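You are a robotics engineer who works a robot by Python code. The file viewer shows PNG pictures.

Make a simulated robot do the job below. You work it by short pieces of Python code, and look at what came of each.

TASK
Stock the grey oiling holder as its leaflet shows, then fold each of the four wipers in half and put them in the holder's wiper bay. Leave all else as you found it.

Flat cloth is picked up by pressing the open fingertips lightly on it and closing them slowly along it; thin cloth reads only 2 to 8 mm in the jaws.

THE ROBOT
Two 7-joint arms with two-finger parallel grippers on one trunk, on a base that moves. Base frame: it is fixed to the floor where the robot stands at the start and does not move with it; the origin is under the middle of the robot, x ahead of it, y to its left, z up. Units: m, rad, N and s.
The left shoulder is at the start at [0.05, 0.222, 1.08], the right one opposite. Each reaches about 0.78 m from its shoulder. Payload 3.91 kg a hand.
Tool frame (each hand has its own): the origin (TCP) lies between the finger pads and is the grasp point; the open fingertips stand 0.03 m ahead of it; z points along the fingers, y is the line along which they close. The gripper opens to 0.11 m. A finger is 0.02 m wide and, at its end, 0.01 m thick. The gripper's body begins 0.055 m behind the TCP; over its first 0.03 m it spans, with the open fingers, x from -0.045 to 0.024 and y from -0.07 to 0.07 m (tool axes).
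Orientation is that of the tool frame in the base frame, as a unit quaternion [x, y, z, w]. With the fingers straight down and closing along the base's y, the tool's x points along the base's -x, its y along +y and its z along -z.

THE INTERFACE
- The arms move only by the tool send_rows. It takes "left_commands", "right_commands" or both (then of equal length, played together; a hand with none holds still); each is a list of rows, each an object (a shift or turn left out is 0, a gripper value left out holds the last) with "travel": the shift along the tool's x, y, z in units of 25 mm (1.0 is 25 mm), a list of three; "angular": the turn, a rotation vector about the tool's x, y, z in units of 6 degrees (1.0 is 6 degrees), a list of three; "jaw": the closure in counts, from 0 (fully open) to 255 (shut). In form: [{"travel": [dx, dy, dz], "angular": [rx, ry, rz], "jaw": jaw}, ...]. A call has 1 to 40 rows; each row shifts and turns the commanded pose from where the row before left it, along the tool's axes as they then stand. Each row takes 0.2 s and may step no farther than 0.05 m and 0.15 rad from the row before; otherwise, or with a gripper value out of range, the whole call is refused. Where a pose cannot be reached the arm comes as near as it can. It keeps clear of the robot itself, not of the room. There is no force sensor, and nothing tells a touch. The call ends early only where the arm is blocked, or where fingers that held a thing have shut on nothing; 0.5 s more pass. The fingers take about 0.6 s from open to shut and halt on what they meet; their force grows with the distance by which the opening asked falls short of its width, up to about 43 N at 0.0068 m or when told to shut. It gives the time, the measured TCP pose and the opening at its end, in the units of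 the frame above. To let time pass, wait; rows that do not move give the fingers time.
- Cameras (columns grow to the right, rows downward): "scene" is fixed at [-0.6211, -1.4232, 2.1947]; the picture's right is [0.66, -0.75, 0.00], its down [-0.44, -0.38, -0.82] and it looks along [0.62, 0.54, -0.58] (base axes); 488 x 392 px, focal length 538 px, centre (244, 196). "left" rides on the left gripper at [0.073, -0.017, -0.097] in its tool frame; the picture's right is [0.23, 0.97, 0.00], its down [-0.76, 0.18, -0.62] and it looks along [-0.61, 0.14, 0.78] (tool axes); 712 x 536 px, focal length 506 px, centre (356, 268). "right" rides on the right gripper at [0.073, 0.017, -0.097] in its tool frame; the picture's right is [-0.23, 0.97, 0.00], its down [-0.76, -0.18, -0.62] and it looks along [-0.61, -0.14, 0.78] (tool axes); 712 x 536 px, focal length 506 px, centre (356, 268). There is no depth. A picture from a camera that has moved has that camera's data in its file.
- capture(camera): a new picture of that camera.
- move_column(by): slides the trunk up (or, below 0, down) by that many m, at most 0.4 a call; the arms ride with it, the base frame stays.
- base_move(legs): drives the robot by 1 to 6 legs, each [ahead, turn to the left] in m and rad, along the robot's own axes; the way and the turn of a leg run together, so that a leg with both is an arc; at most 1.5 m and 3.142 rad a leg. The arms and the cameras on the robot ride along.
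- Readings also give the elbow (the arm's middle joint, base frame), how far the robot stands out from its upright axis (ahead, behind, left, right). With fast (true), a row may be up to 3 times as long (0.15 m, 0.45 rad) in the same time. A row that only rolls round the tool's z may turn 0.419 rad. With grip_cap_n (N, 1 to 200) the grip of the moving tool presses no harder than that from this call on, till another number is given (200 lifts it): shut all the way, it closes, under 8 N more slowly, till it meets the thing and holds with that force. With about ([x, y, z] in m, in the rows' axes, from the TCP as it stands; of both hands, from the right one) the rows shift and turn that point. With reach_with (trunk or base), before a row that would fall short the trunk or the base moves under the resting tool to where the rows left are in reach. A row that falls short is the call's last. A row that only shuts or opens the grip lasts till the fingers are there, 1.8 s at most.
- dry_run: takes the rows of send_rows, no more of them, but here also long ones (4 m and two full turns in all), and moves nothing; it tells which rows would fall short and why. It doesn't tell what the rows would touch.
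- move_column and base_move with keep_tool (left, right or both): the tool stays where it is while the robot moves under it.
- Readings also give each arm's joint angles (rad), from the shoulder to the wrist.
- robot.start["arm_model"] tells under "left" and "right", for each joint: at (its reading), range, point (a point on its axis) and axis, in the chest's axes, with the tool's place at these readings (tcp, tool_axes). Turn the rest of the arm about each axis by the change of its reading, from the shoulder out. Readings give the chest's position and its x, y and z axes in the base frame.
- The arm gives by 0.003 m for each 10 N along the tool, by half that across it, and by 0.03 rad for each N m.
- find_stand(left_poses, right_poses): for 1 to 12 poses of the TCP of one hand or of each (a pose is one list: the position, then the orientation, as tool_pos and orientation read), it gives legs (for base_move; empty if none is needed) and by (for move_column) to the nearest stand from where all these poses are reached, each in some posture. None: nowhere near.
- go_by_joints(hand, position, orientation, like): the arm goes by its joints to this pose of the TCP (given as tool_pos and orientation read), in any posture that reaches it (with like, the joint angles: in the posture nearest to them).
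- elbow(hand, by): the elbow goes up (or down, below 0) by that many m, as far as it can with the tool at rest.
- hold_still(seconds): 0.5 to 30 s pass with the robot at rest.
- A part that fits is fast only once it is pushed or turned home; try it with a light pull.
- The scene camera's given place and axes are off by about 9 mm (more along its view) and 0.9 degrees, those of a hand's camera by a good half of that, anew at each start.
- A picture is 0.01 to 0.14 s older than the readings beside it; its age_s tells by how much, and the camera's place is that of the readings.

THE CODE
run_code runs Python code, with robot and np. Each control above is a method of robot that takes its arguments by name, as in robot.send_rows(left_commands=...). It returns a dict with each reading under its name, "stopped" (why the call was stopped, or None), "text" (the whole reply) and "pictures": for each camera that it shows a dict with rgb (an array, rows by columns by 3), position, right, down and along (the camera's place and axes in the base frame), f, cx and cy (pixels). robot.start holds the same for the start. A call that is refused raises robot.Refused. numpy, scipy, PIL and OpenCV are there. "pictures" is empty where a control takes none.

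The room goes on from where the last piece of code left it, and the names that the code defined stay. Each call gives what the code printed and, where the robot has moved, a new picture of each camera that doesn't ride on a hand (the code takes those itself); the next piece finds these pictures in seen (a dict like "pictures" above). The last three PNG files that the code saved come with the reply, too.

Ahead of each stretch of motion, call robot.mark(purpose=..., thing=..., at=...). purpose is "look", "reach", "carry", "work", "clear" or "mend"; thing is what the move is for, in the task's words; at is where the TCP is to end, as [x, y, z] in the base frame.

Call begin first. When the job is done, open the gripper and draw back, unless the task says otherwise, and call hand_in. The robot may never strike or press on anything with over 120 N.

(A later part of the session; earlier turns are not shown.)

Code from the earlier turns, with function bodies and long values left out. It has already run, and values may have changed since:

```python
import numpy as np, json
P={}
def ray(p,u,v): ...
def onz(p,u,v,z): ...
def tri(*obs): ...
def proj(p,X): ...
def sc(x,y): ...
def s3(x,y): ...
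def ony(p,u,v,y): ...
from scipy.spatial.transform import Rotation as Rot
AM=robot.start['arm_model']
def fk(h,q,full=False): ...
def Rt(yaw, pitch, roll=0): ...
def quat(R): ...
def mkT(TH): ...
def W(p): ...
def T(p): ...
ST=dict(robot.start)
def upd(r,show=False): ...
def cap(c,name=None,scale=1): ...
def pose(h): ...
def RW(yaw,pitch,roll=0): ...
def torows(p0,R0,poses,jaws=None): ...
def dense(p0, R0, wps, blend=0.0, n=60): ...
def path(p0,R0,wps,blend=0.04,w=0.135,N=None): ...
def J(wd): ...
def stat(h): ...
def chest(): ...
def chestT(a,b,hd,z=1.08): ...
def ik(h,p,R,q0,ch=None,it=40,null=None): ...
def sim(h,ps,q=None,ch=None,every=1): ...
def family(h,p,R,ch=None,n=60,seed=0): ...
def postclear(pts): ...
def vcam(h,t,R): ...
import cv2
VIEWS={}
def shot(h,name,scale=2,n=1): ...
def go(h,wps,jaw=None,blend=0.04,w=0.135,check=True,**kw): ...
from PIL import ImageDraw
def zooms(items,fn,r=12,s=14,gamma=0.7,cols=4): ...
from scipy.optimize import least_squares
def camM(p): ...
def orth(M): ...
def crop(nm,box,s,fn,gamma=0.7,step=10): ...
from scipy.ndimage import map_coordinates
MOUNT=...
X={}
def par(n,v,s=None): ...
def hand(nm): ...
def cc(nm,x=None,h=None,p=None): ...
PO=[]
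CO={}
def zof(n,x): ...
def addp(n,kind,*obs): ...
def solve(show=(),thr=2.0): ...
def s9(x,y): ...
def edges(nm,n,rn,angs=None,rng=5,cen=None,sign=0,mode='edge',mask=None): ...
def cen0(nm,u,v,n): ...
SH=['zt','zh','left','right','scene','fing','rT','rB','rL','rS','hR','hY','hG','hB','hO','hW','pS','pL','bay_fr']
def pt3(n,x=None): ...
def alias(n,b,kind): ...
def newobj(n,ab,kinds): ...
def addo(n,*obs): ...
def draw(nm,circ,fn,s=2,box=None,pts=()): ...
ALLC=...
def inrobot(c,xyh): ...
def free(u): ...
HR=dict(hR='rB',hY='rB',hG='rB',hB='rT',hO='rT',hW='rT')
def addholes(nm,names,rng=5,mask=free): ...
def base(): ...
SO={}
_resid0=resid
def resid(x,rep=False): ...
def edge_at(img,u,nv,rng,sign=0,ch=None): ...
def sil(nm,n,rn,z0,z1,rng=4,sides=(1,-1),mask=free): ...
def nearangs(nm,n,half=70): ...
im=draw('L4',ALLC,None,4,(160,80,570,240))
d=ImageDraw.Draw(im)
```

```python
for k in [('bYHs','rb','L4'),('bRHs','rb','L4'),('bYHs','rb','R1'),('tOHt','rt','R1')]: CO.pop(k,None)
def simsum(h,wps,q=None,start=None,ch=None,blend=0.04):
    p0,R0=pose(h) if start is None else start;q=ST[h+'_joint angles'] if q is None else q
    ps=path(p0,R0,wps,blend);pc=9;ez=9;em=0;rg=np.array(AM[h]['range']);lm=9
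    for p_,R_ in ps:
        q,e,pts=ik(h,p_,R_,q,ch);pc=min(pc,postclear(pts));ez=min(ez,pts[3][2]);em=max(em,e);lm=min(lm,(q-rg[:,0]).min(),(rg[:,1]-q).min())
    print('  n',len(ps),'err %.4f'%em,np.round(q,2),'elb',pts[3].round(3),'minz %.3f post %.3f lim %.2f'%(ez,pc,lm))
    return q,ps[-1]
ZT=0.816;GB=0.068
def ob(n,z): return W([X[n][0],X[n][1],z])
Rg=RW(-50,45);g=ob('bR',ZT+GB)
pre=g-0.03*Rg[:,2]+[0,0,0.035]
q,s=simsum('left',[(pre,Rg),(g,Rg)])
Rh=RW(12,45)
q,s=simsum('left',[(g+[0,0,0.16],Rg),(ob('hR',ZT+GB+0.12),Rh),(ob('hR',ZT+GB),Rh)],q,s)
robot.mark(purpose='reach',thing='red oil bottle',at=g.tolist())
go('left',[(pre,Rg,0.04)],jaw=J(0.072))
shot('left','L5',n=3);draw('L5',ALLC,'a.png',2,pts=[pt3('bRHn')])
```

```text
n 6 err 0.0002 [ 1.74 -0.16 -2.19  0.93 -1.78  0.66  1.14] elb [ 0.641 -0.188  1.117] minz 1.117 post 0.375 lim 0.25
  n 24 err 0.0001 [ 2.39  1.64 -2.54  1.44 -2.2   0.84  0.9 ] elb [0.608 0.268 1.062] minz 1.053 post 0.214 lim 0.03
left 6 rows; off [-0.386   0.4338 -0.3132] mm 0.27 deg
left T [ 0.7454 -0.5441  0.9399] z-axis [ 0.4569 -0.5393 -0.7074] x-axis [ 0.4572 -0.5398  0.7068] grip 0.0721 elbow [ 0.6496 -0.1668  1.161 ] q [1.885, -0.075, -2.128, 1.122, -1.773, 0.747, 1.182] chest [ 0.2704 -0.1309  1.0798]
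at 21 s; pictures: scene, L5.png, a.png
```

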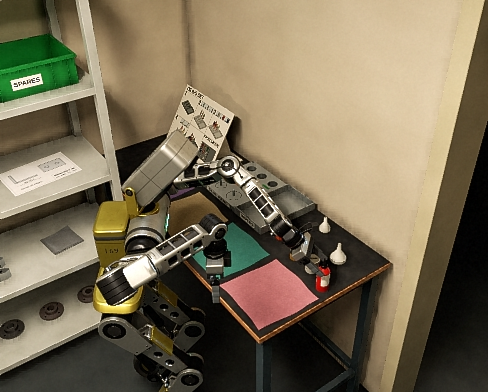

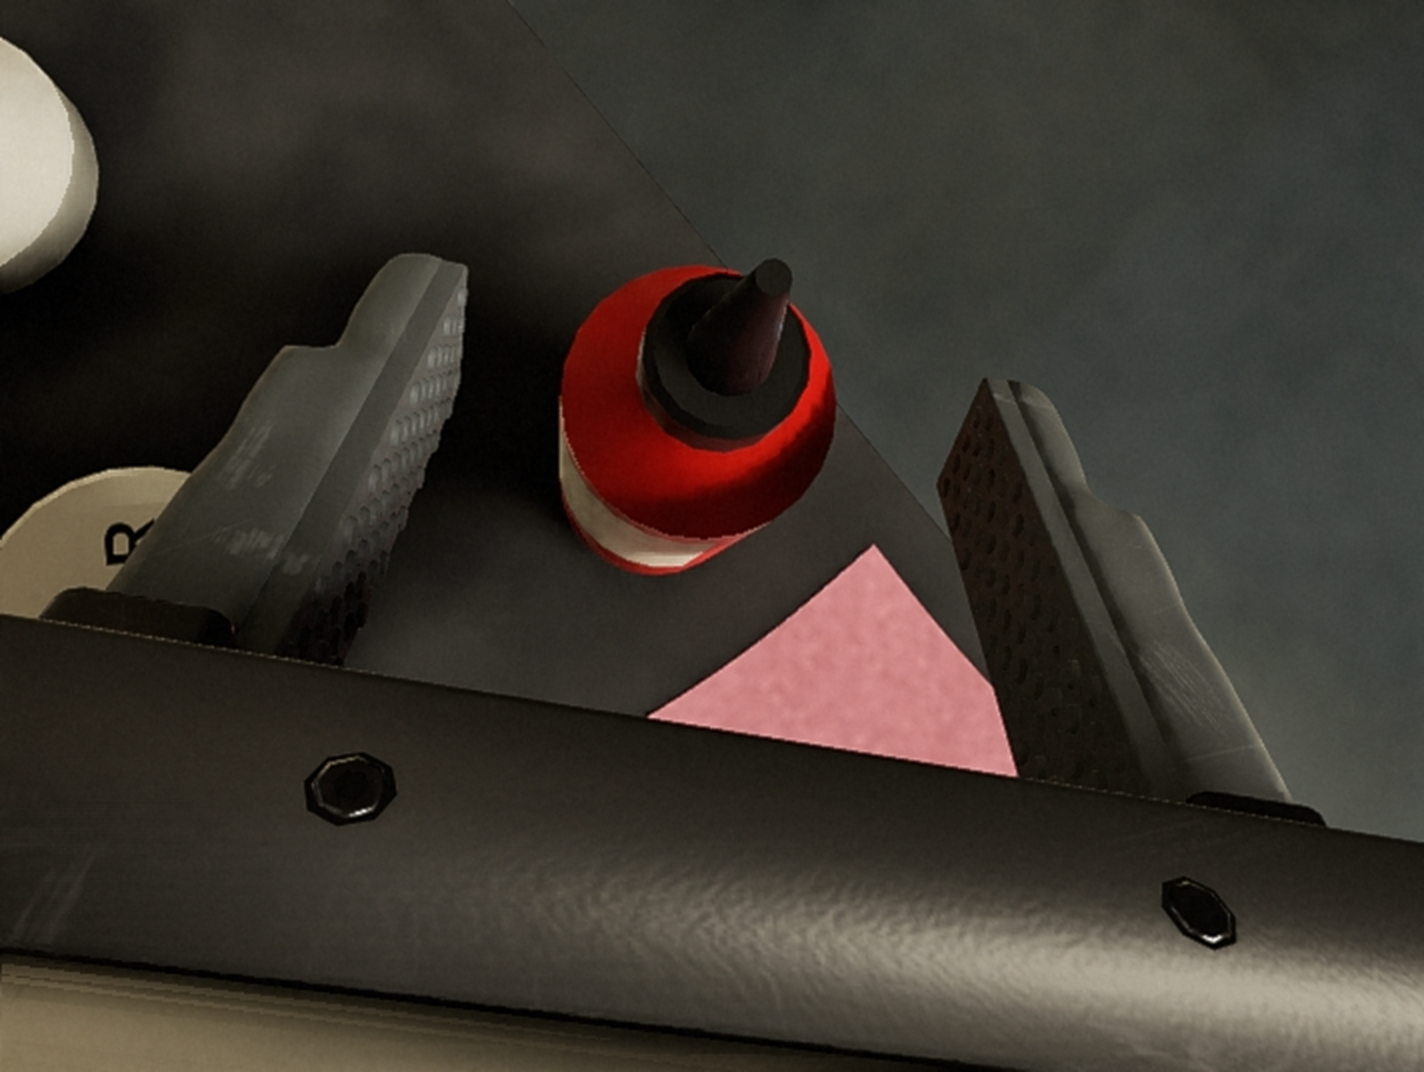

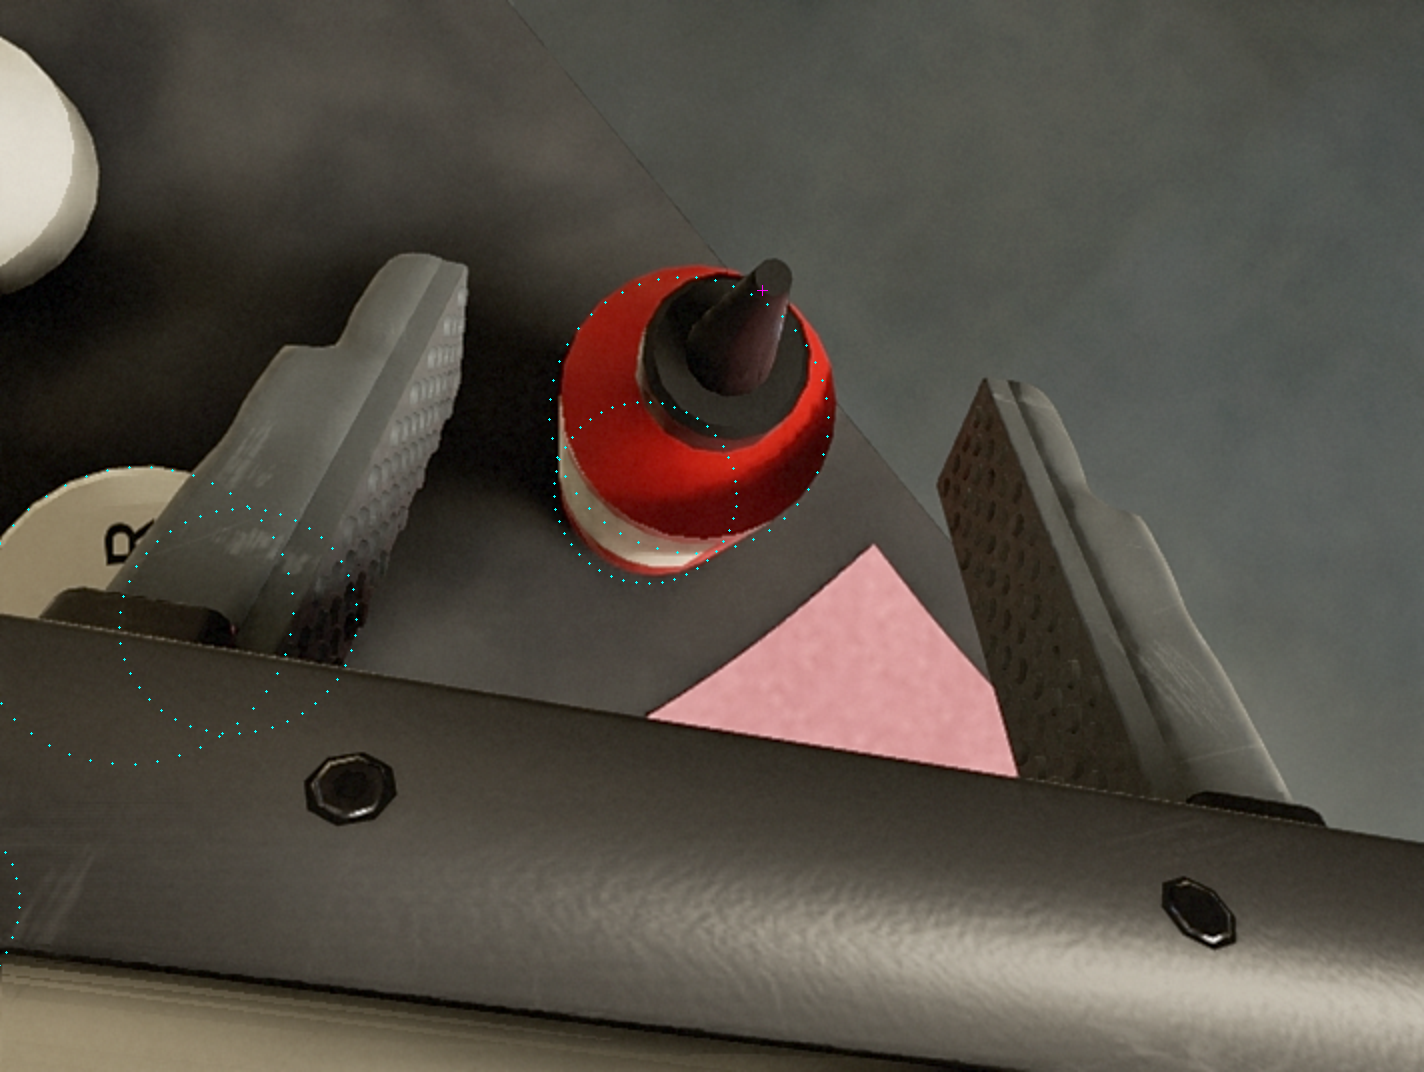

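```python
def cedges(nm,cen,r,wv,angs=None,rng=8,mask=None,c=None,R=np.eye(3),minc=0):
    # edge where colour score wv.rgb falls going outward
    c=cc(nm) if c is None else c
    g=cv2.GaussianBlur(P[nm]['rgb'].astype(np.float32),(0,0),0.6)@np.array(wv,np.float32);img=np.repeat(g[...,None],3,2);out=[]
    for a in np.radians(np.arange(0,360,6) if angs is None else angs):
        e=R@W([np.cos(a),np.sin(a),0]);t=R@W([-np.sin(a),np.cos(a),0]);q=cen+e*r
        u=proj(c,q);tv=proj(c,q+1e-3*t)-u;tv/=np.linalg.norm(tv);nv=np.array([tv[1],-tv[0]])
        if nv@(proj(c,q+1e-3*e)-u)<0: nv=-nv
        if mask is not None and not mask(u): continue
        p=edge_at(img,u,nv,rng,sign=-1)
        if p is None: continue
        a_=p-2*nv;b_=p+2*nv
        if map_coordinates(g,[[a_[1]-.5],[a_[0]-.5]],order=1)[0]-map_coordinates(g,[[b_[1]-.5],[b_[0]-.5]],order=1)[0]>minc: out.append(p)
    return np.array(out)
RED=(1,-0.5,-0.5)
e=cedges('L5',pt3('bRHs'),0.022,RED,rng=10,minc=15,mask=lambda u:not(360<u[0]<405 and u[1]<165))
CO[('bRHs','rb','L5')]=e
addo('bRHn',('L5',386.2,138));addo('p_fr',('L5',437.6,271.8))
CO[('tWHt','rt','L5')]=cedges('L5',pt3('tWHt'),0.025,(1,1,1),rng=4,mask=lambda u:u[0]<90 and u[1]<270,minc=60)
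CO[('bRHs','rb','L4')]=cedges('L4',pt3('bRHs'),0.022,RED,rng=3,minc=30,mask=lambda u:(u[0]<505 and u[1]<125)or(u[0]>528 and u[1]>143))
solve(['zt','zh','left','rb','rt','bR','bY','Hs','Hn','Ht','hR','v_L5'])
def dots(im,nm,box,s):
    d=ImageDraw.Draw(im)
    for k,uv in list(SO.items())+list(CO.items()):
        if k[2]==nm:
            for u in (uv-box[:2])*s: d.ellipse([u[0]-2,u[1]-2,u[0]+2,u[1]+2],fill=(255,0,255))
    return im
dots(draw('L5',ALLC,None,5,(250,110,460,300),pts=[pt3('bRHn')]),'L5',(250,110),5).save('a.png')
```

```text
cost 155.1 1056
  big ('pri', 'left') [ 0.6  0.5  0.6  0.9 -2.  -0.6]
  big ('bYHn', 'S0') [ 0.6 -2.8]
  big ('bRHs', 'L5') 13.6
  big ('sil', 'bR', 'L4') 4.6
  big ('sil', 'bY', 'R1') 2.0
  big ('sil', 'bG', 'L2') 3.3
  big ('sil', 'tW', 'R1') 4.8
zt [0.8164] +- [1.5]
zh [0.844] +- [1.7]
left [ 0.0022  0.0019  0.0022  0.0064 -0.0143 -0.0039] +- [0.3 0.6 1.  1.5 1.3 1.4]
rb [0.0222] +- [0.1]
rt [0.0254] +- [0.1]
bR [ 0.7597 -0.5623] +- [0.6 0.8]
bY [ 0.7894 -0.3817] +- [0.8 0.5]
Hs [0.086] +- [0.9]
Hn [0.1423] +- [0.8]
Ht [0.0566] +- [0.8]
hR [1.0074 0.1983] +- [1.9 1.2]
v_L5 [-0.0002  0.0001  0.0004  0.0003 -0.0005 -0.0005] +- [0.5 0.5 0.5 1.1 1.1 1.1]
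at 21 s; pictures: a.png
```

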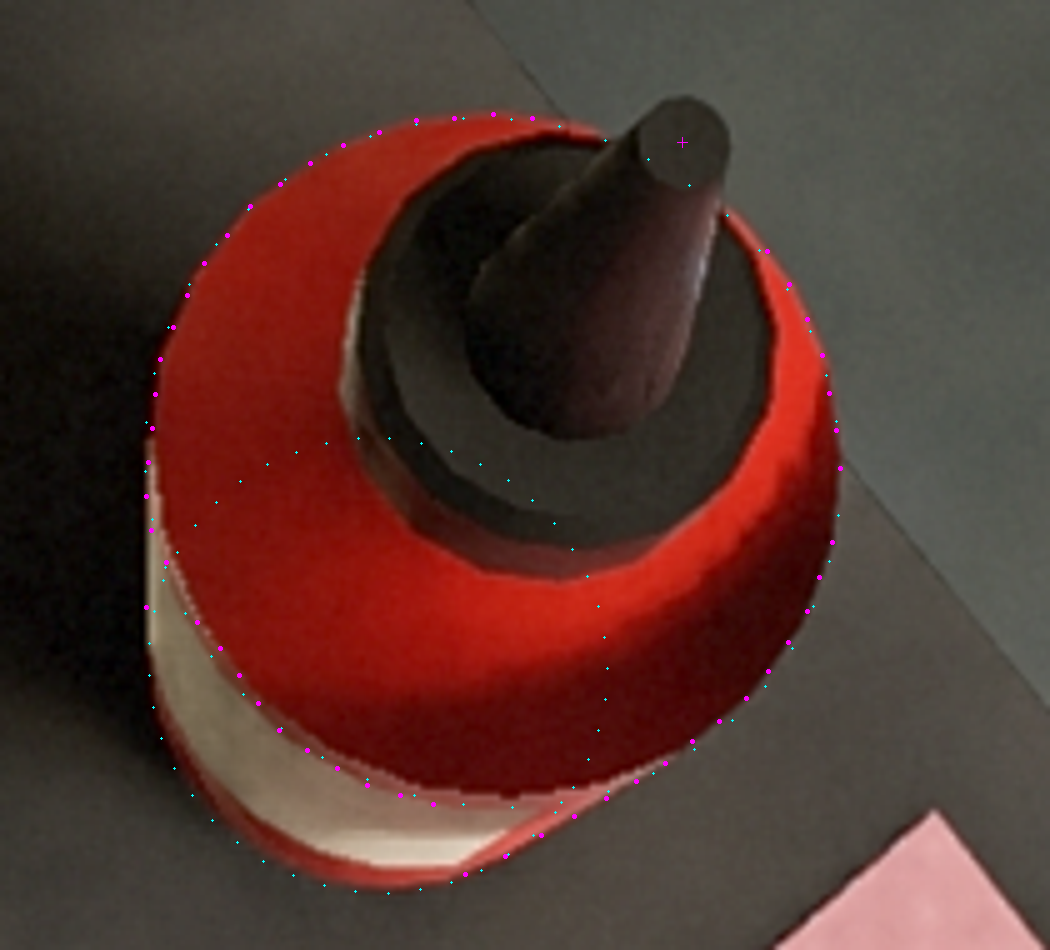

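```python
def grip(h,jaw,capn=None,n=1):
    kw={} if capn is None else {'grip_cap_n':capn}
    r=upd(robot.send_rows(**{h+'_commands':[{'jaw':int(round(jaw))}]*n},**kw));print(h,'grip',ST[h+'_grip_width'],'T',T(pose(h)[0]))
def go2(h,wps,jaw=None,endjaw=None,blend=0.04,w=0.135,**kw):
    p0,R0=pose(h);ps=path(p0,R0,wps,blend,w)
    js=[jaw]*len(ps) if not callable(jaw) else [jaw(p) for p,R in ps]
    rows=torows(p0,R0,ps,js)
    r=robot.dry_run(**{h+'_commands':rows})
    if 'every row is in reach' not in r['text']: print('DRY:',r['text']);return None
    if endjaw is not None: rows+=[{'travel':[0,0,0]},{'jaw':int(round(endjaw))}]
    r=upd(robot.send_rows(**{h+'_commands':rows},**kw))
    p,R=pose(h);print(h,len(rows),'rows; off',(T(p-ps[-1][0])*1000).round(1),'mm',np.degrees(Rot.from_matrix(R.T@ps[-1][1]).magnitude()).round(2),'deg');stat(h)
    return r
g=ob('bR',ZT+GB)
go2('left',[(g,Rg,0.022)],endjaw=255,grip_cap_n=18)
shot('left','L6',n=2);draw('L6',ALLC,'a.png',2,pts=[pt3('bRHn')])
```

```text
left 5 rows; off [ 0.5 -0.2  1. ] mm 0.24 deg
left T [ 0.7602 -0.5625  0.885 ] z-axis [ 0.454  -0.5433 -0.7062] x-axis [ 0.451  -0.5434  0.708 ] grip 0.0432 elbow [ 0.6442 -0.1867  1.109 ] q [1.707, -0.143, -2.124, 0.915, -1.827, 0.689, 1.103] chest [ 0.2703 -0.1308  1.0798]
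at 24 s; pictures: scene, L6.png, a.png
```

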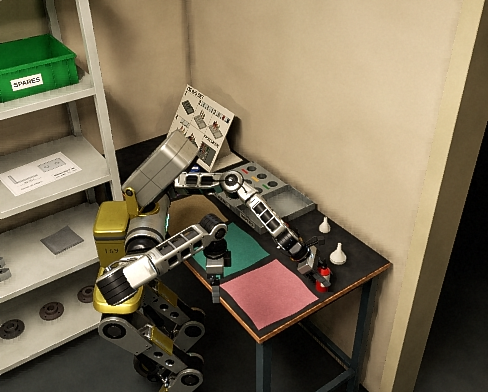

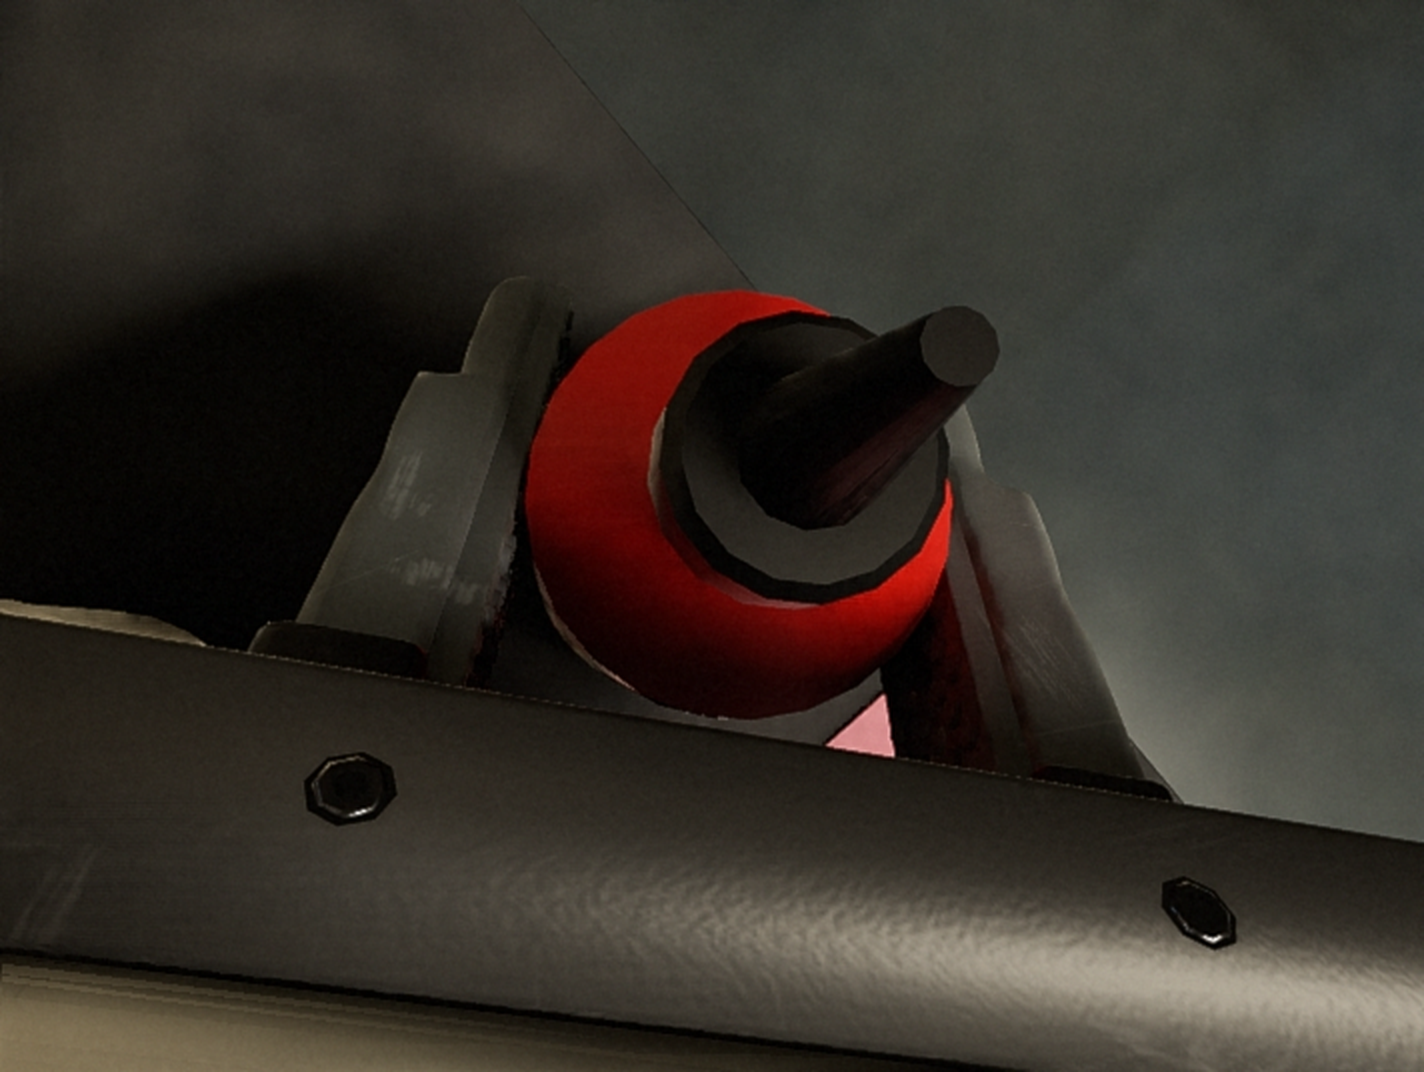

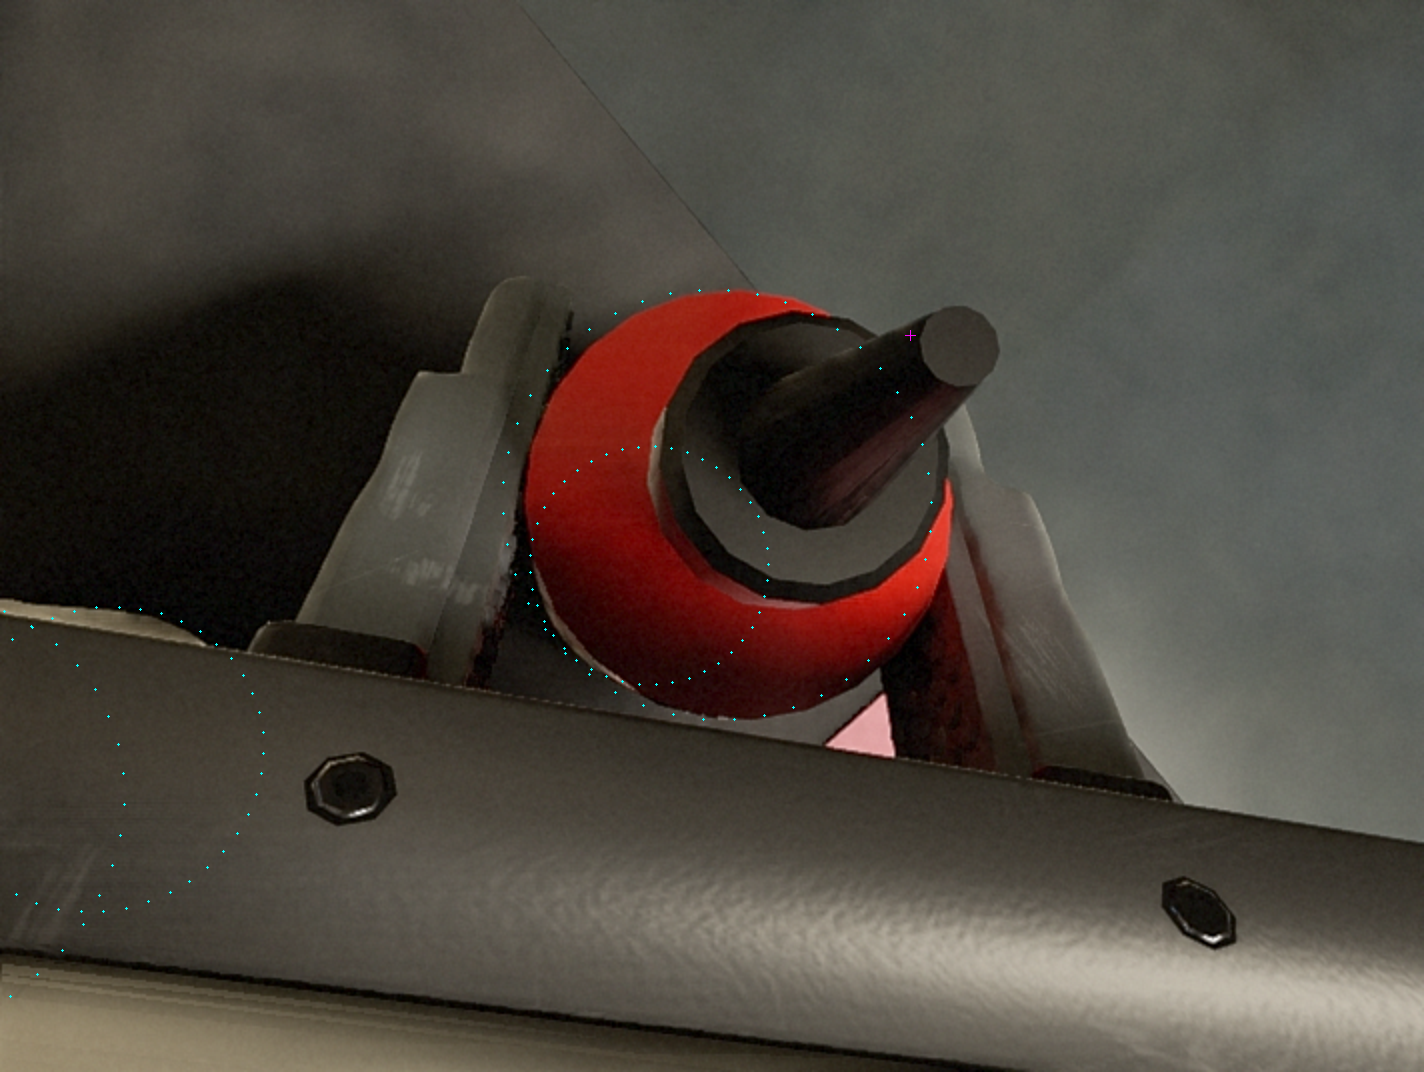

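```python
def toolcam(h):
    o,M=MOUNT[h];return cc(None,X,h,dict(position=o,right=M[:,0],down=M[:,1],along=M[:,2],f=506.2,cx=356,cy=268))
tc=toolcam('left')
for w_ in(0.0721,0.0432): print(w_,[(2*proj(tc,[x,y*(w_/2+0.0003),0.03])).round(0) for y in(-1,1) for x in(0.0099,-0.0093)])
for k in ['L3','L4','L5','L6']:
    h,p,t,R=VIEWS[k];print(k,R.T@(p['position']-t),Rot.from_matrix(orth(R.T@camM(p))).as_rotvec())
print(MOUNT['left'][0])
def fitcircle(c,uv,r,n,c0):
    # circle of radius r, normal n; centre free
    d=c['along']+np.outer((uv[:,0]-c['cx'])/c['f'],c['right'])+np.outer((uv[:,1]-c['cy'])/c['f'],c['down'])
    def f(x):
        t=((x-c['position'])@n)/(d@n);q=c['position']+d*t[:,None];return (np.linalg.norm(q-x,axis=1)-r)*c['f']/t
    s=least_squares(f,c0,loss='cauchy',f_scale=0.6,x_scale=0.001);return s.x,np.median(np.abs(s.fun)),len(uv)
def inhand(nm,wv,tip=None,c0=None,r=0.022,minc=15,h='left'):
    c=cc(nm);t,R=VIEWS[nm][2:];cen=c0
    for rng in(14,4):
        e=cedges(nm,cen,r,wv,rng=rng,minc=minc,angs=np.arange(0,360,4));cen,md,n=fitcircle(c,e,r,np.array([0,0,1.]),cen)
    print('shoulder T',T(cen),'tool',R.T@(cen-t),'med',round(md,2),n)
    if tip is not None:
        o,d=ray(c,*tip);L=X['Hn'][0]-X['Hs'][0];b=d@(o-cen);s=-b-np.sqrt(b*b-(o-cen)@(o-cen)+L*L);ax=(o+s*d-cen)/L
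        print('axis tilt deg',np.degrees(T(ax)[:2]));return cen,ax,e
    return cen,None,e
cen,ax,e=inhand('L6',RED,(479.8,173.2),pt3('bRHs'))
```

```text
0.0721 [array([469., 265.]), array([459., 388.]), array([985., 375.]), array([937., 483.])]
0.0432 [array([577., 288.]), array([559., 408.]), array([888., 354.]), array([847., 465.])]
L3 [ 0.0733 -0.0158 -0.0975] [-0.5693 -0.4519  1.2894]
L4 [ 0.0737 -0.0158 -0.097 ] [-0.5679 -0.4505  1.2889]
L5 [ 0.074  -0.0163 -0.0968] [-0.5684 -0.4511  1.2893]
L6 [ 0.0741 -0.0163 -0.0968] [-0.5689 -0.4508  1.2887]
[ 0.0731 -0.0181 -0.0978]
shoulder T [ 0.7582 -0.5638  0.9034] tool [ 0.0128  0.0023 -0.0132] med 0.33 48
axis tilt deg [-0.4565  0.3202]
at 24 s; pictures: none, as the robot has not moved
```

```python
A=[];b=[]
for k,(h,p,t,R) in VIEWS.items():
    if h=='left': A.append(np.c_[R,np.eye(3)]);b.append(p['position']-t)
s=np.linalg.lstsq(np.vstack(A),np.concatenate(b),rcond=None)[0];print(s,((np.vstack(A)@s-np.concatenate(b))*1000).round(2).reshape(-1,3))
for k,(h,p,t,R) in VIEWS.items():
    m=np.array([0.0733,-0.017 if h=='left' else 0.017,-0.0971]);print(k,((p['position']-t-R@m)*1000).round(2))
for i in range(3):
    p=cap('left');print(p['position'],ST['left_tool_pos'],ST['left_orientation'],p['along'])
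```

```text
[ 0.073  -0.017  -0.0972 -0.0002 -0.0012  0.0005] [[ 0.09  0.08 -0.13]
 [ 0.02 -0.06  0.12]
 [-0.13 -0.03 -0.03]
 [-0.04 -0.07  0.04]
 [ 0.07  0.08  0.11]
 [-0.02 -0.02 -0.01]
 [ 0.01  0.02 -0.11]]
L1 [-0.03 -1.4   0.65]
R1 [-0.56  0.15 -0.3 ]
L2 [-0.06 -1.1   0.56]
left [ 0.21 -1.2   0.55]
right [-0.83  0.15 -0.3 ]
L3 [-0.44 -1.11  0.25]
L4 [-0.49 -1.14  0.19]
L5 [-0.31 -0.97  0.3 ]
L6 [-0.33 -1.01  0.4 ]
[ 0.6089 -0.7081  1.0059] [0.6015, -0.7297, 0.885] [0.782, -0.491, 0.325, 0.203] [-0.0723 -0.1725 -0.9823]
[ 0.6089 -0.7081  1.0059] [0.6015, -0.7297, 0.885] [0.782, -0.491, 0.325, 0.203] [-0.0723 -0.1725 -0.9823]
[ 0.6089 -0.7081  1.0059] [0.6015, -0.7297, 0.885] [0.782, -0.491, 0.325, 0.203] [-0.0723 -0.1725 -0.9823]
at 24 s; pictures: none, as the robot has not moved
```

```python
DEL={'left':s[3:].copy(),'right':np.array([-0.0004,0.00015,-0.0002])}
MOUNT={'left':(np.array([0.073,-0.017,-0.0972]),MOUNT['left'][1]),'right':(np.array([0.073,0.017,-0.0972]),MOUNT['right'][1])}
for k,(h,p,t,R) in list(VIEWS.items()): VIEWS[k]=(h,p,t+DEL[h],R)
def pose(h): return np.array(ST[h+'_tool_pos'])+DEL[h],Rot.from_quat(ST[h+'_orientation']).as_matrix()
CO[('bRHs','rb','L5')]=np.array([u for u in CO[('bRHs','rb','L5')] if not(u[1]>200 and u[0]<283) and not(u[1]>266 and u[0]>340)])
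solve(['zt','zh','left','right','fing','rb','rB','bR','bY','Hs','Hn','hR','hY','hG'],thr=3)
cen,ax,e=inhand('L6',RED,(479.8,173.2),pt3('bRHs'))
t,R=pose('left');HELD=dict(sh=R.T@(cen-t),ax=R.T@np.array([0,0,1.]))
```

```text
cost 90.2 1046
  big ('sil', 'bR', 'L4') 4.6
  big ('sil', 'bG', 'L2') 3.4
  big ('sil', 'tW', 'R1') 4.8
zt [0.8162] +- [1.4]
zh [0.8437] +- [1.7]
left [ 0.001   0.002   0.0022  0.007  -0.0129 -0.0042] +- [0.3 0.6 1.  1.5 1.3 1.4]
right [-0.005   0.0053  0.0046 -0.0003  0.0013 -0.0008] +- [0.5 0.7 1.  2.6 2.3 2. ]
fing [0.0095 0.0551 0.0299 0.0001] +- [0.1 0.3 0.6 0.4]
rb [0.0222] +- [0.1]
rB [0.0233] +- [0.1]
bR [ 0.7603 -0.562 ] +- [0.6 0.7]
bY [ 0.7899 -0.3811] +- [0.8 0.5]
Hs [0.0856] +- [0.9]
Hn [0.1418] +- [0.8]
hR [1.0079 0.198 ] +- [1.9 1.2]
hY [1.0068 0.1169] +- [1.5 0.9]
hG [1.0065 0.0369] +- [1.5 0.7]
shoulder T [ 0.759  -0.563   0.9033] tool [ 0.0116  0.0005 -0.0136] med 0.34 48
axis tilt deg [-0.4351  0.3267]
at 24 s; pictures: none, as the robot has not moved
```

```python
def tcp_for(n,zsh,R,off=(0,0,0)):
    # TCP so that the held reference point stands over n at height zsh
    return ob(n,zsh)+W(off)-R@HELD['sh']
Rh=RW(10,45);t,R=pose('left')
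HS=X['Hs'][0]
hov=tcp_for('hR',0.885+HS,Rh,(-0.088,-0.016,0))
wps=[(t+[0,0,0.165],R,0.04),(W([0.86,-0.05,1.05]),RW(-3,45),0.048),(hov,Rh,0.04)]
simsum('left',wps,blend=0.06)
robot.mark(purpose='carry',thing='red oil bottle',at=tcp_for('hR',0.82+HS,Rh).tolist())
go2('left',wps,blend=0.06)
shot('left','L7',n=3);draw('L7',ALLC,'a.png',2)
```

```text
n 21 err 0.0001 [ 2.74  2.07 -2.29  1.88 -2.4   1.42  0.6 ] elb [0.556 0.269 0.956] minz 0.956 post 0.178 lim 0.06
left 21 rows; off [ 0.5 -0.3 -1.1] mm 0.34 deg
left T [0.9217 0.1825 0.9517] z-axis [ 0.6948  0.1255 -0.7082] x-axis [0.6983 0.1181 0.706 ] grip 0.0432 elbow [0.5469 0.2909 1.001 ] q [2.405, 1.96, -2.121, 1.878, -2.299, 1.29, 0.726] chest [ 0.2703 -0.131   1.0799]
at 28 s; pictures: scene, L7.png, a.png
```

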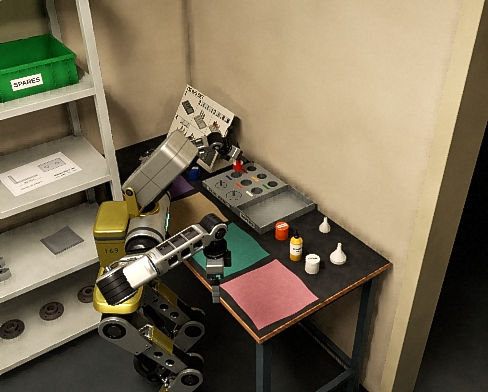

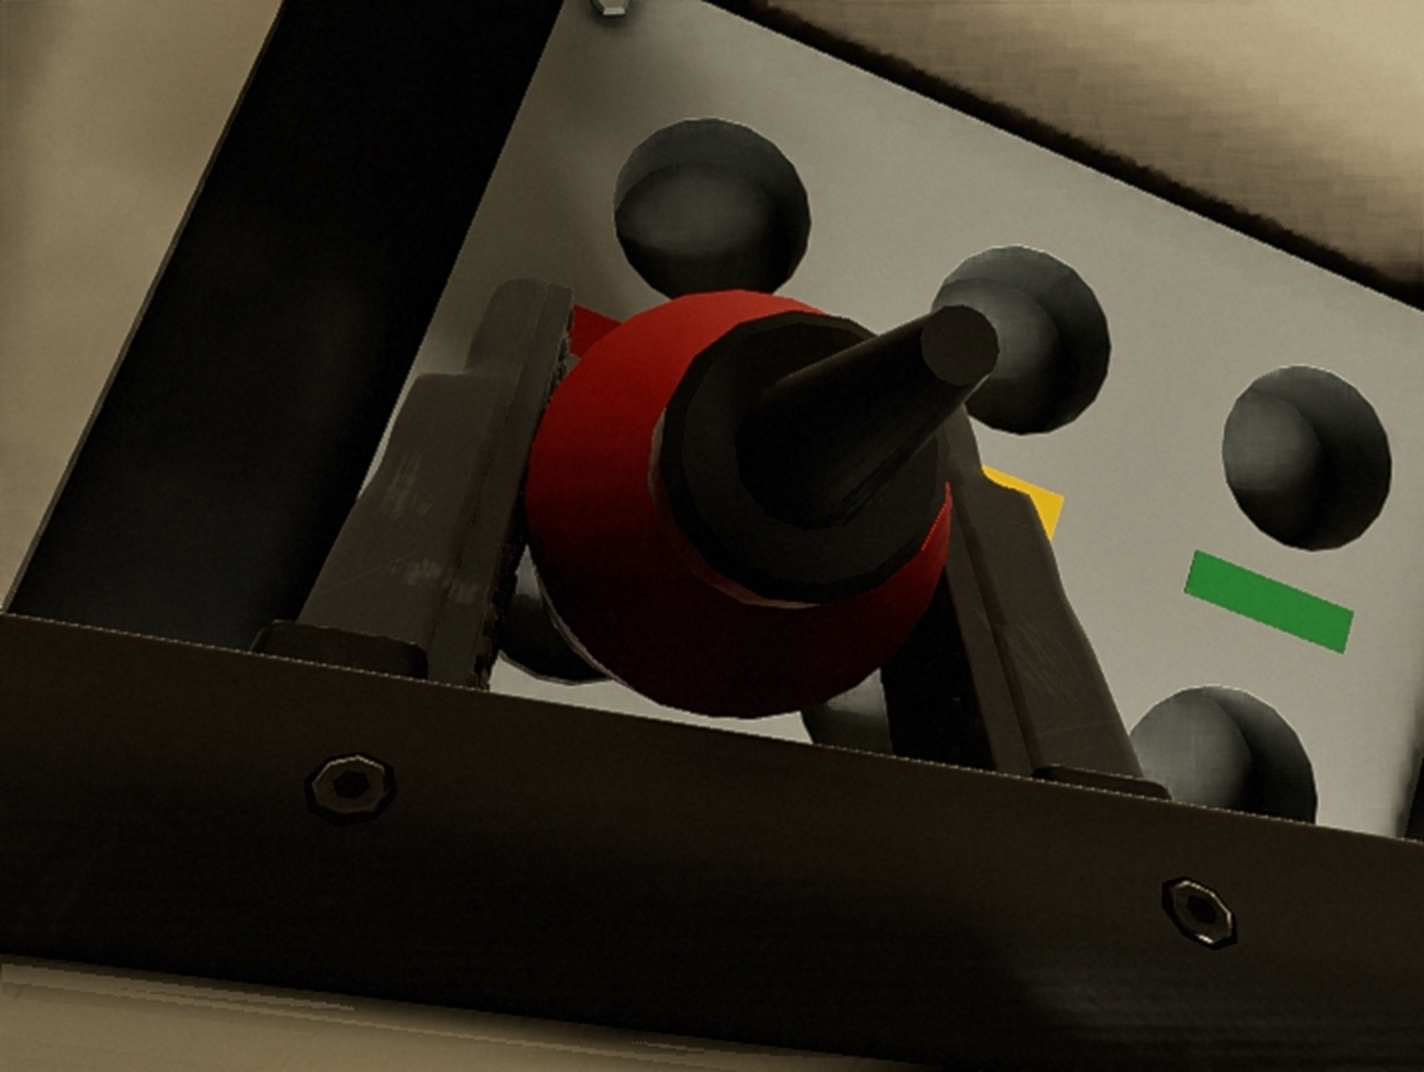

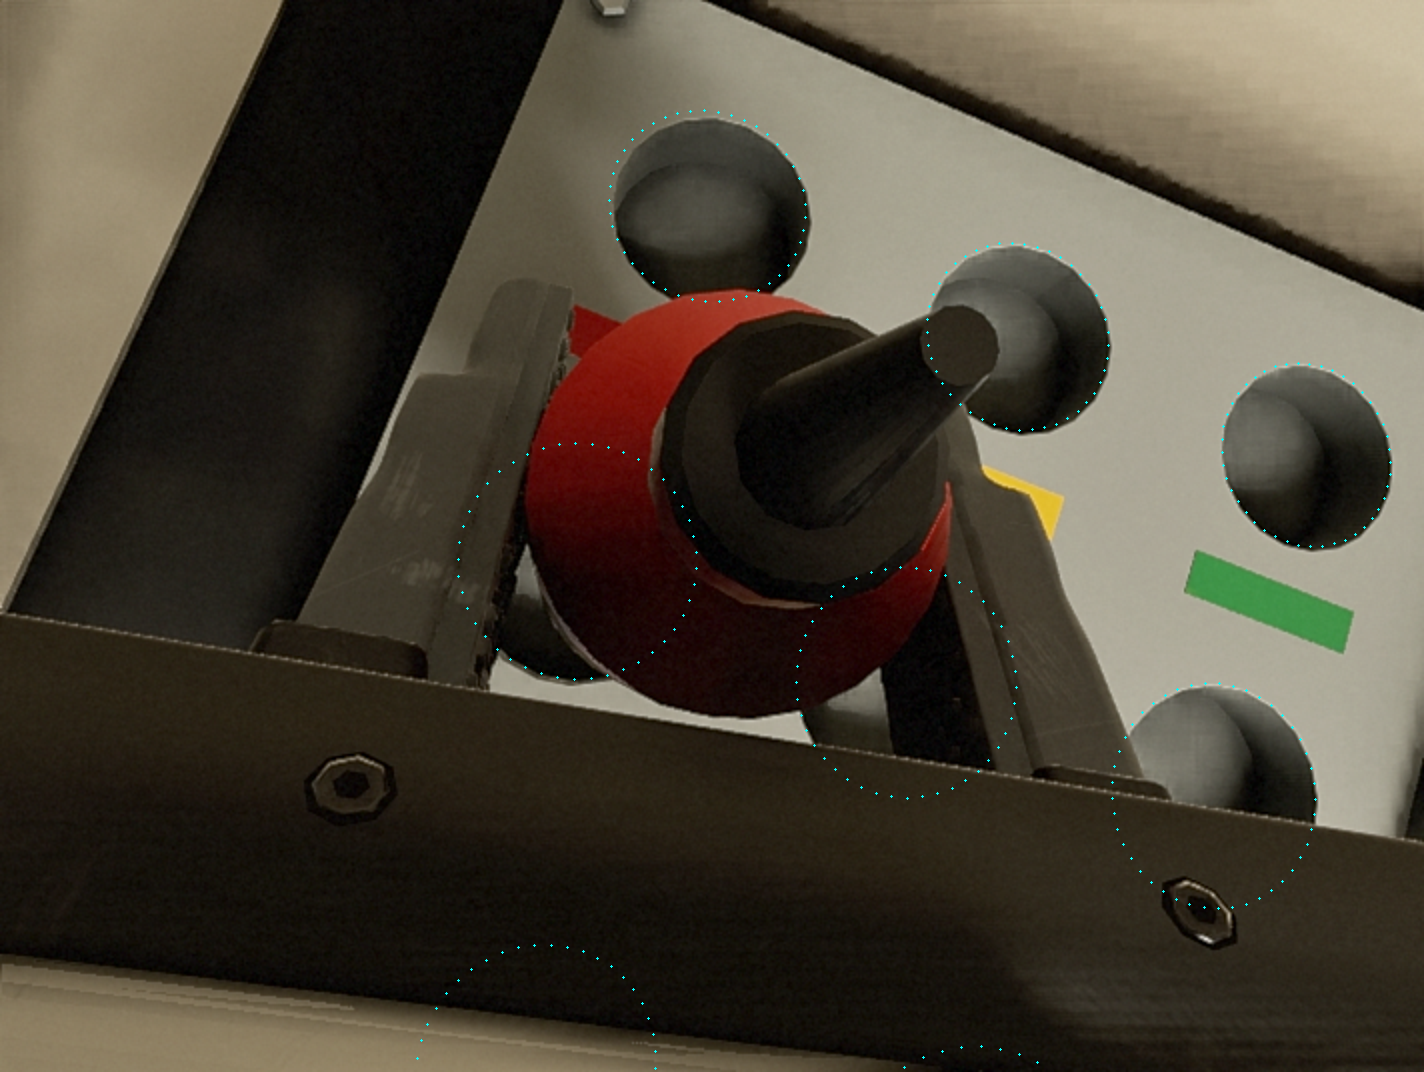

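```python
bm=np.zeros((536,712),np.uint8)
cv2.fillPoly(bm,[np.array([(0,300),(145,308),(205,183),(230,183),(245,136),(290,140),(305,155),(345,141),(415,150),(440,160),(470,148),(503,160),(503,190),(488,200),(497,235),(522,243),(575,380),(712,410),(712,536),(0,536)],np.int32)],1)
def freeb(u): return bm[int(np.clip(u[1],0,535)),int(np.clip(u[0],0,711))]==0
addholes('L7',['hR','hY','hG','hW'],mask=freeb,rng=6)
addp('gb1','h',('L7',597.6,275),('L3',266.2,72.3));addp('gb2','h',('L7',677.3,306),('L3',322.5,92.3));addp('gb3','h',('L7',672,326.7),('L3',318.7,105.5));addp('gb4','h',('L7',592.2,295.7),('L3',262.4,84.7))
solve(['zt','zh','left','rB','hR','hY','hG','v_L7'],thr=3)
def local(q,nm):
    ct=cc(nm);x=dict(X);x.pop('v_'+nm,None);c=cc(nm,x)
    return c['position']+camM(c)@camM(ct).T@(q-ct['position'])
for n in['hR','hY','hG']: print(n,T(local(pt3(n),'L7')))
im=dots(draw('L7',[(pt3(n)-[0,0,0.024],'rB') for n in('hR','hY','hG')],None,4,(290,40,712,300)),'L7',(290,40),4);im.save('a.png')
```

```text
hR 51; hY 46; hG 60; hW 24; cost 98.4 1249
  big ('sil', 'bR', 'L4') 4.6
  big ('sil', 'bG', 'L2') 3.3
  big ('sil', 'tW', 'R1') 4.8
zt [0.817] +- [1.3]
zh [0.8447] +- [1.1]
left [ 0.0011  0.0021  0.0015  0.0072 -0.0131 -0.0045] +- [0.3 0.5 0.8 1.3 1.1 1.2]
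rB [0.0233] +- [0.1]
hR [1.0064 0.1967] +- [0.9 0.6]
hY [1.006  0.1167] +- [0.9 0.5]
hG [1.0057 0.0369] +- [0.9 0.4]
v_L7 [-0.0001 -0.0003 -0.0001  0.0004  0.     -0.0001] +- [0.5 0.5 0.5 1.1 1.1 1. ]
hR [1.0061 0.1965 0.8446]
hY [1.0057 0.1165 0.8446]
hG [1.0053 0.0367 0.8446]
at 28 s; pictures: a.png
```

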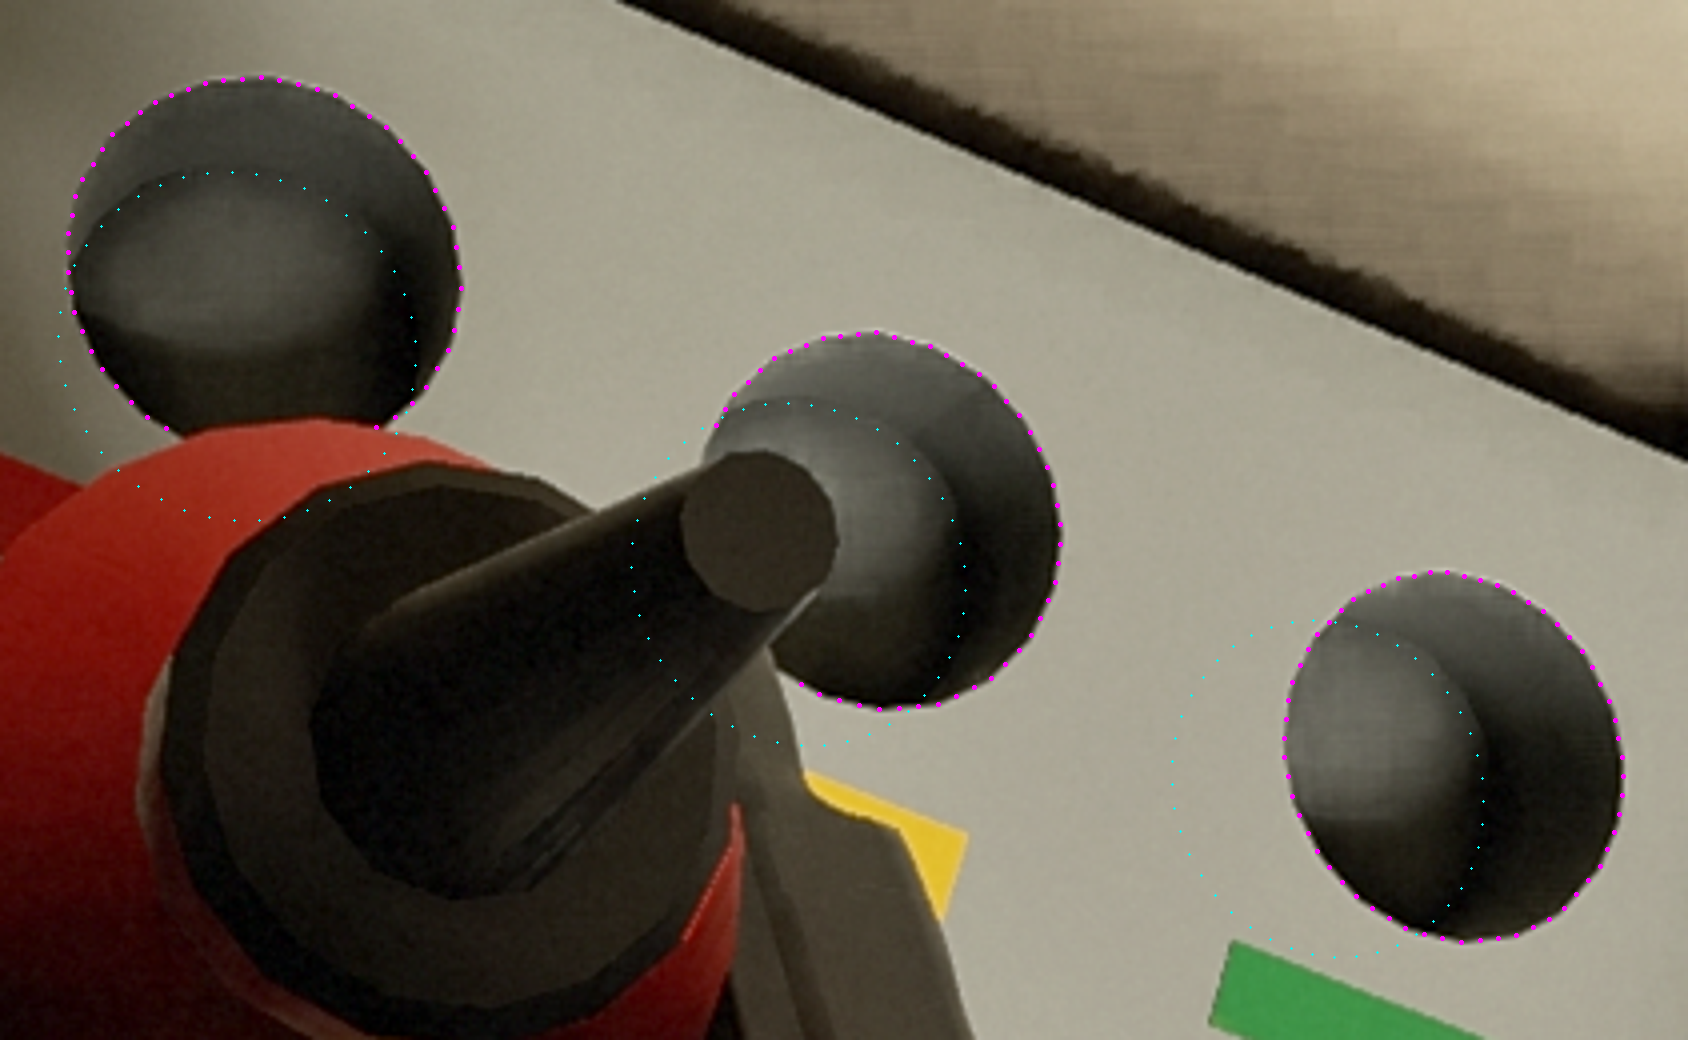

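```python
t6,R6=VIEWS['L6'][2:]
cen,ax,e=inhand('L6',RED,(479.8,173.2),cen)
HELD=dict(base=R6.T@(np.r_[cen[:2]-0.5*ax[:2]*HS,X['zt'][0]]-t6))
def tcp_b(q,z,R): return np.r_[q[:2],z]-R@HELD['base']
ZH=X['zh'][0];ZF=ZH-0.024
hq=local(pt3('hR'),'L7')
t,R=pose('left')
go2('left',[(tcp_b(hq,ZH+0.03,R)-W([0.015,0.002,0]),R,0.035),(tcp_b(hq,ZH+0.007,R),R,0.015)],blend=0.02)
def basepos():
    t,R=pose('left');return t+R@HELD['base']
print('base off',(T(basepos()-hq)*1000).round(1))
```

```text
shoulder T [ 0.7589 -0.5628  0.9039] tool [ 0.0119  0.0004 -0.0141] med 0.34 49
axis tilt deg [-0.4719  0.2791]
left 4 rows; off [ 0.5 -0.8  0.3] mm 0.36 deg
left T [1.008  0.196  0.9205] z-axis [ 0.6971  0.1238 -0.7062] x-axis [0.6955 0.1228 0.708 ] grip 0.0432 elbow [0.6043 0.2713 1.067 ] q [2.169, 1.648, -2.204, 1.452, -2.133, 0.906, 0.782] chest [ 0.2704 -0.1309  1.0803]
base off [ 0.8 -1.1  7.4]
at 30 s; pictures: scene
```

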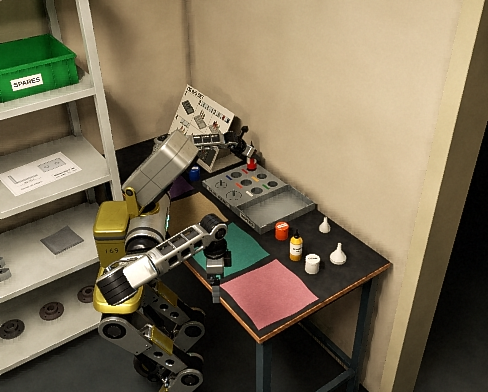

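```python
shot('left','L8',n=2)
def holecheck(nm,names,mask):
    c=cc(nm);out=[]
    for n in names:
        e=edges(nm,n,HR[n],sign=1,rng=6,mask=mask)
        if len(e)<10: continue
        d=c['along']+np.outer((e[:,0]-c['cx'])/c['f'],c['right'])+np.outer((e[:,1]-c['cy'])/c['f'],c['down'])
        q=c['position']+d*((X['zh'][0]-c['position'][2])/d[:,2])[:,None]
        s=least_squares(lambda x:(np.linalg.norm(q[:,:2]-x,axis=1)-X[HR[n]][0])*1000,pt3(n)[:2],loss='cauchy',f_scale=0.3,x_scale=0.001)
        o=np.r_[s.x-pt3(n)[:2],0];out.append(o);print(n,len(e),'seen-model mm',(T(o)*1000).round(2),'med',np.median(np.abs(s.fun)).round(2))
    return np.mean(out,0) if out else np.zeros(3)
o=holecheck('L8',['hG','hY'],freeb)
hq=pt3('hR')+o
t,R=pose('left');print('base off',(T(basepos()-hq)*1000).round(1))
draw('L8',ALLC,'a.png',1)
```

```text
hG 16 seen-model mm [-0.42 -0.17  0.  ] med 0.05
base off [ 0.9 -1.2  7.3]
at 30 s; pictures: L8.png, a.png
```

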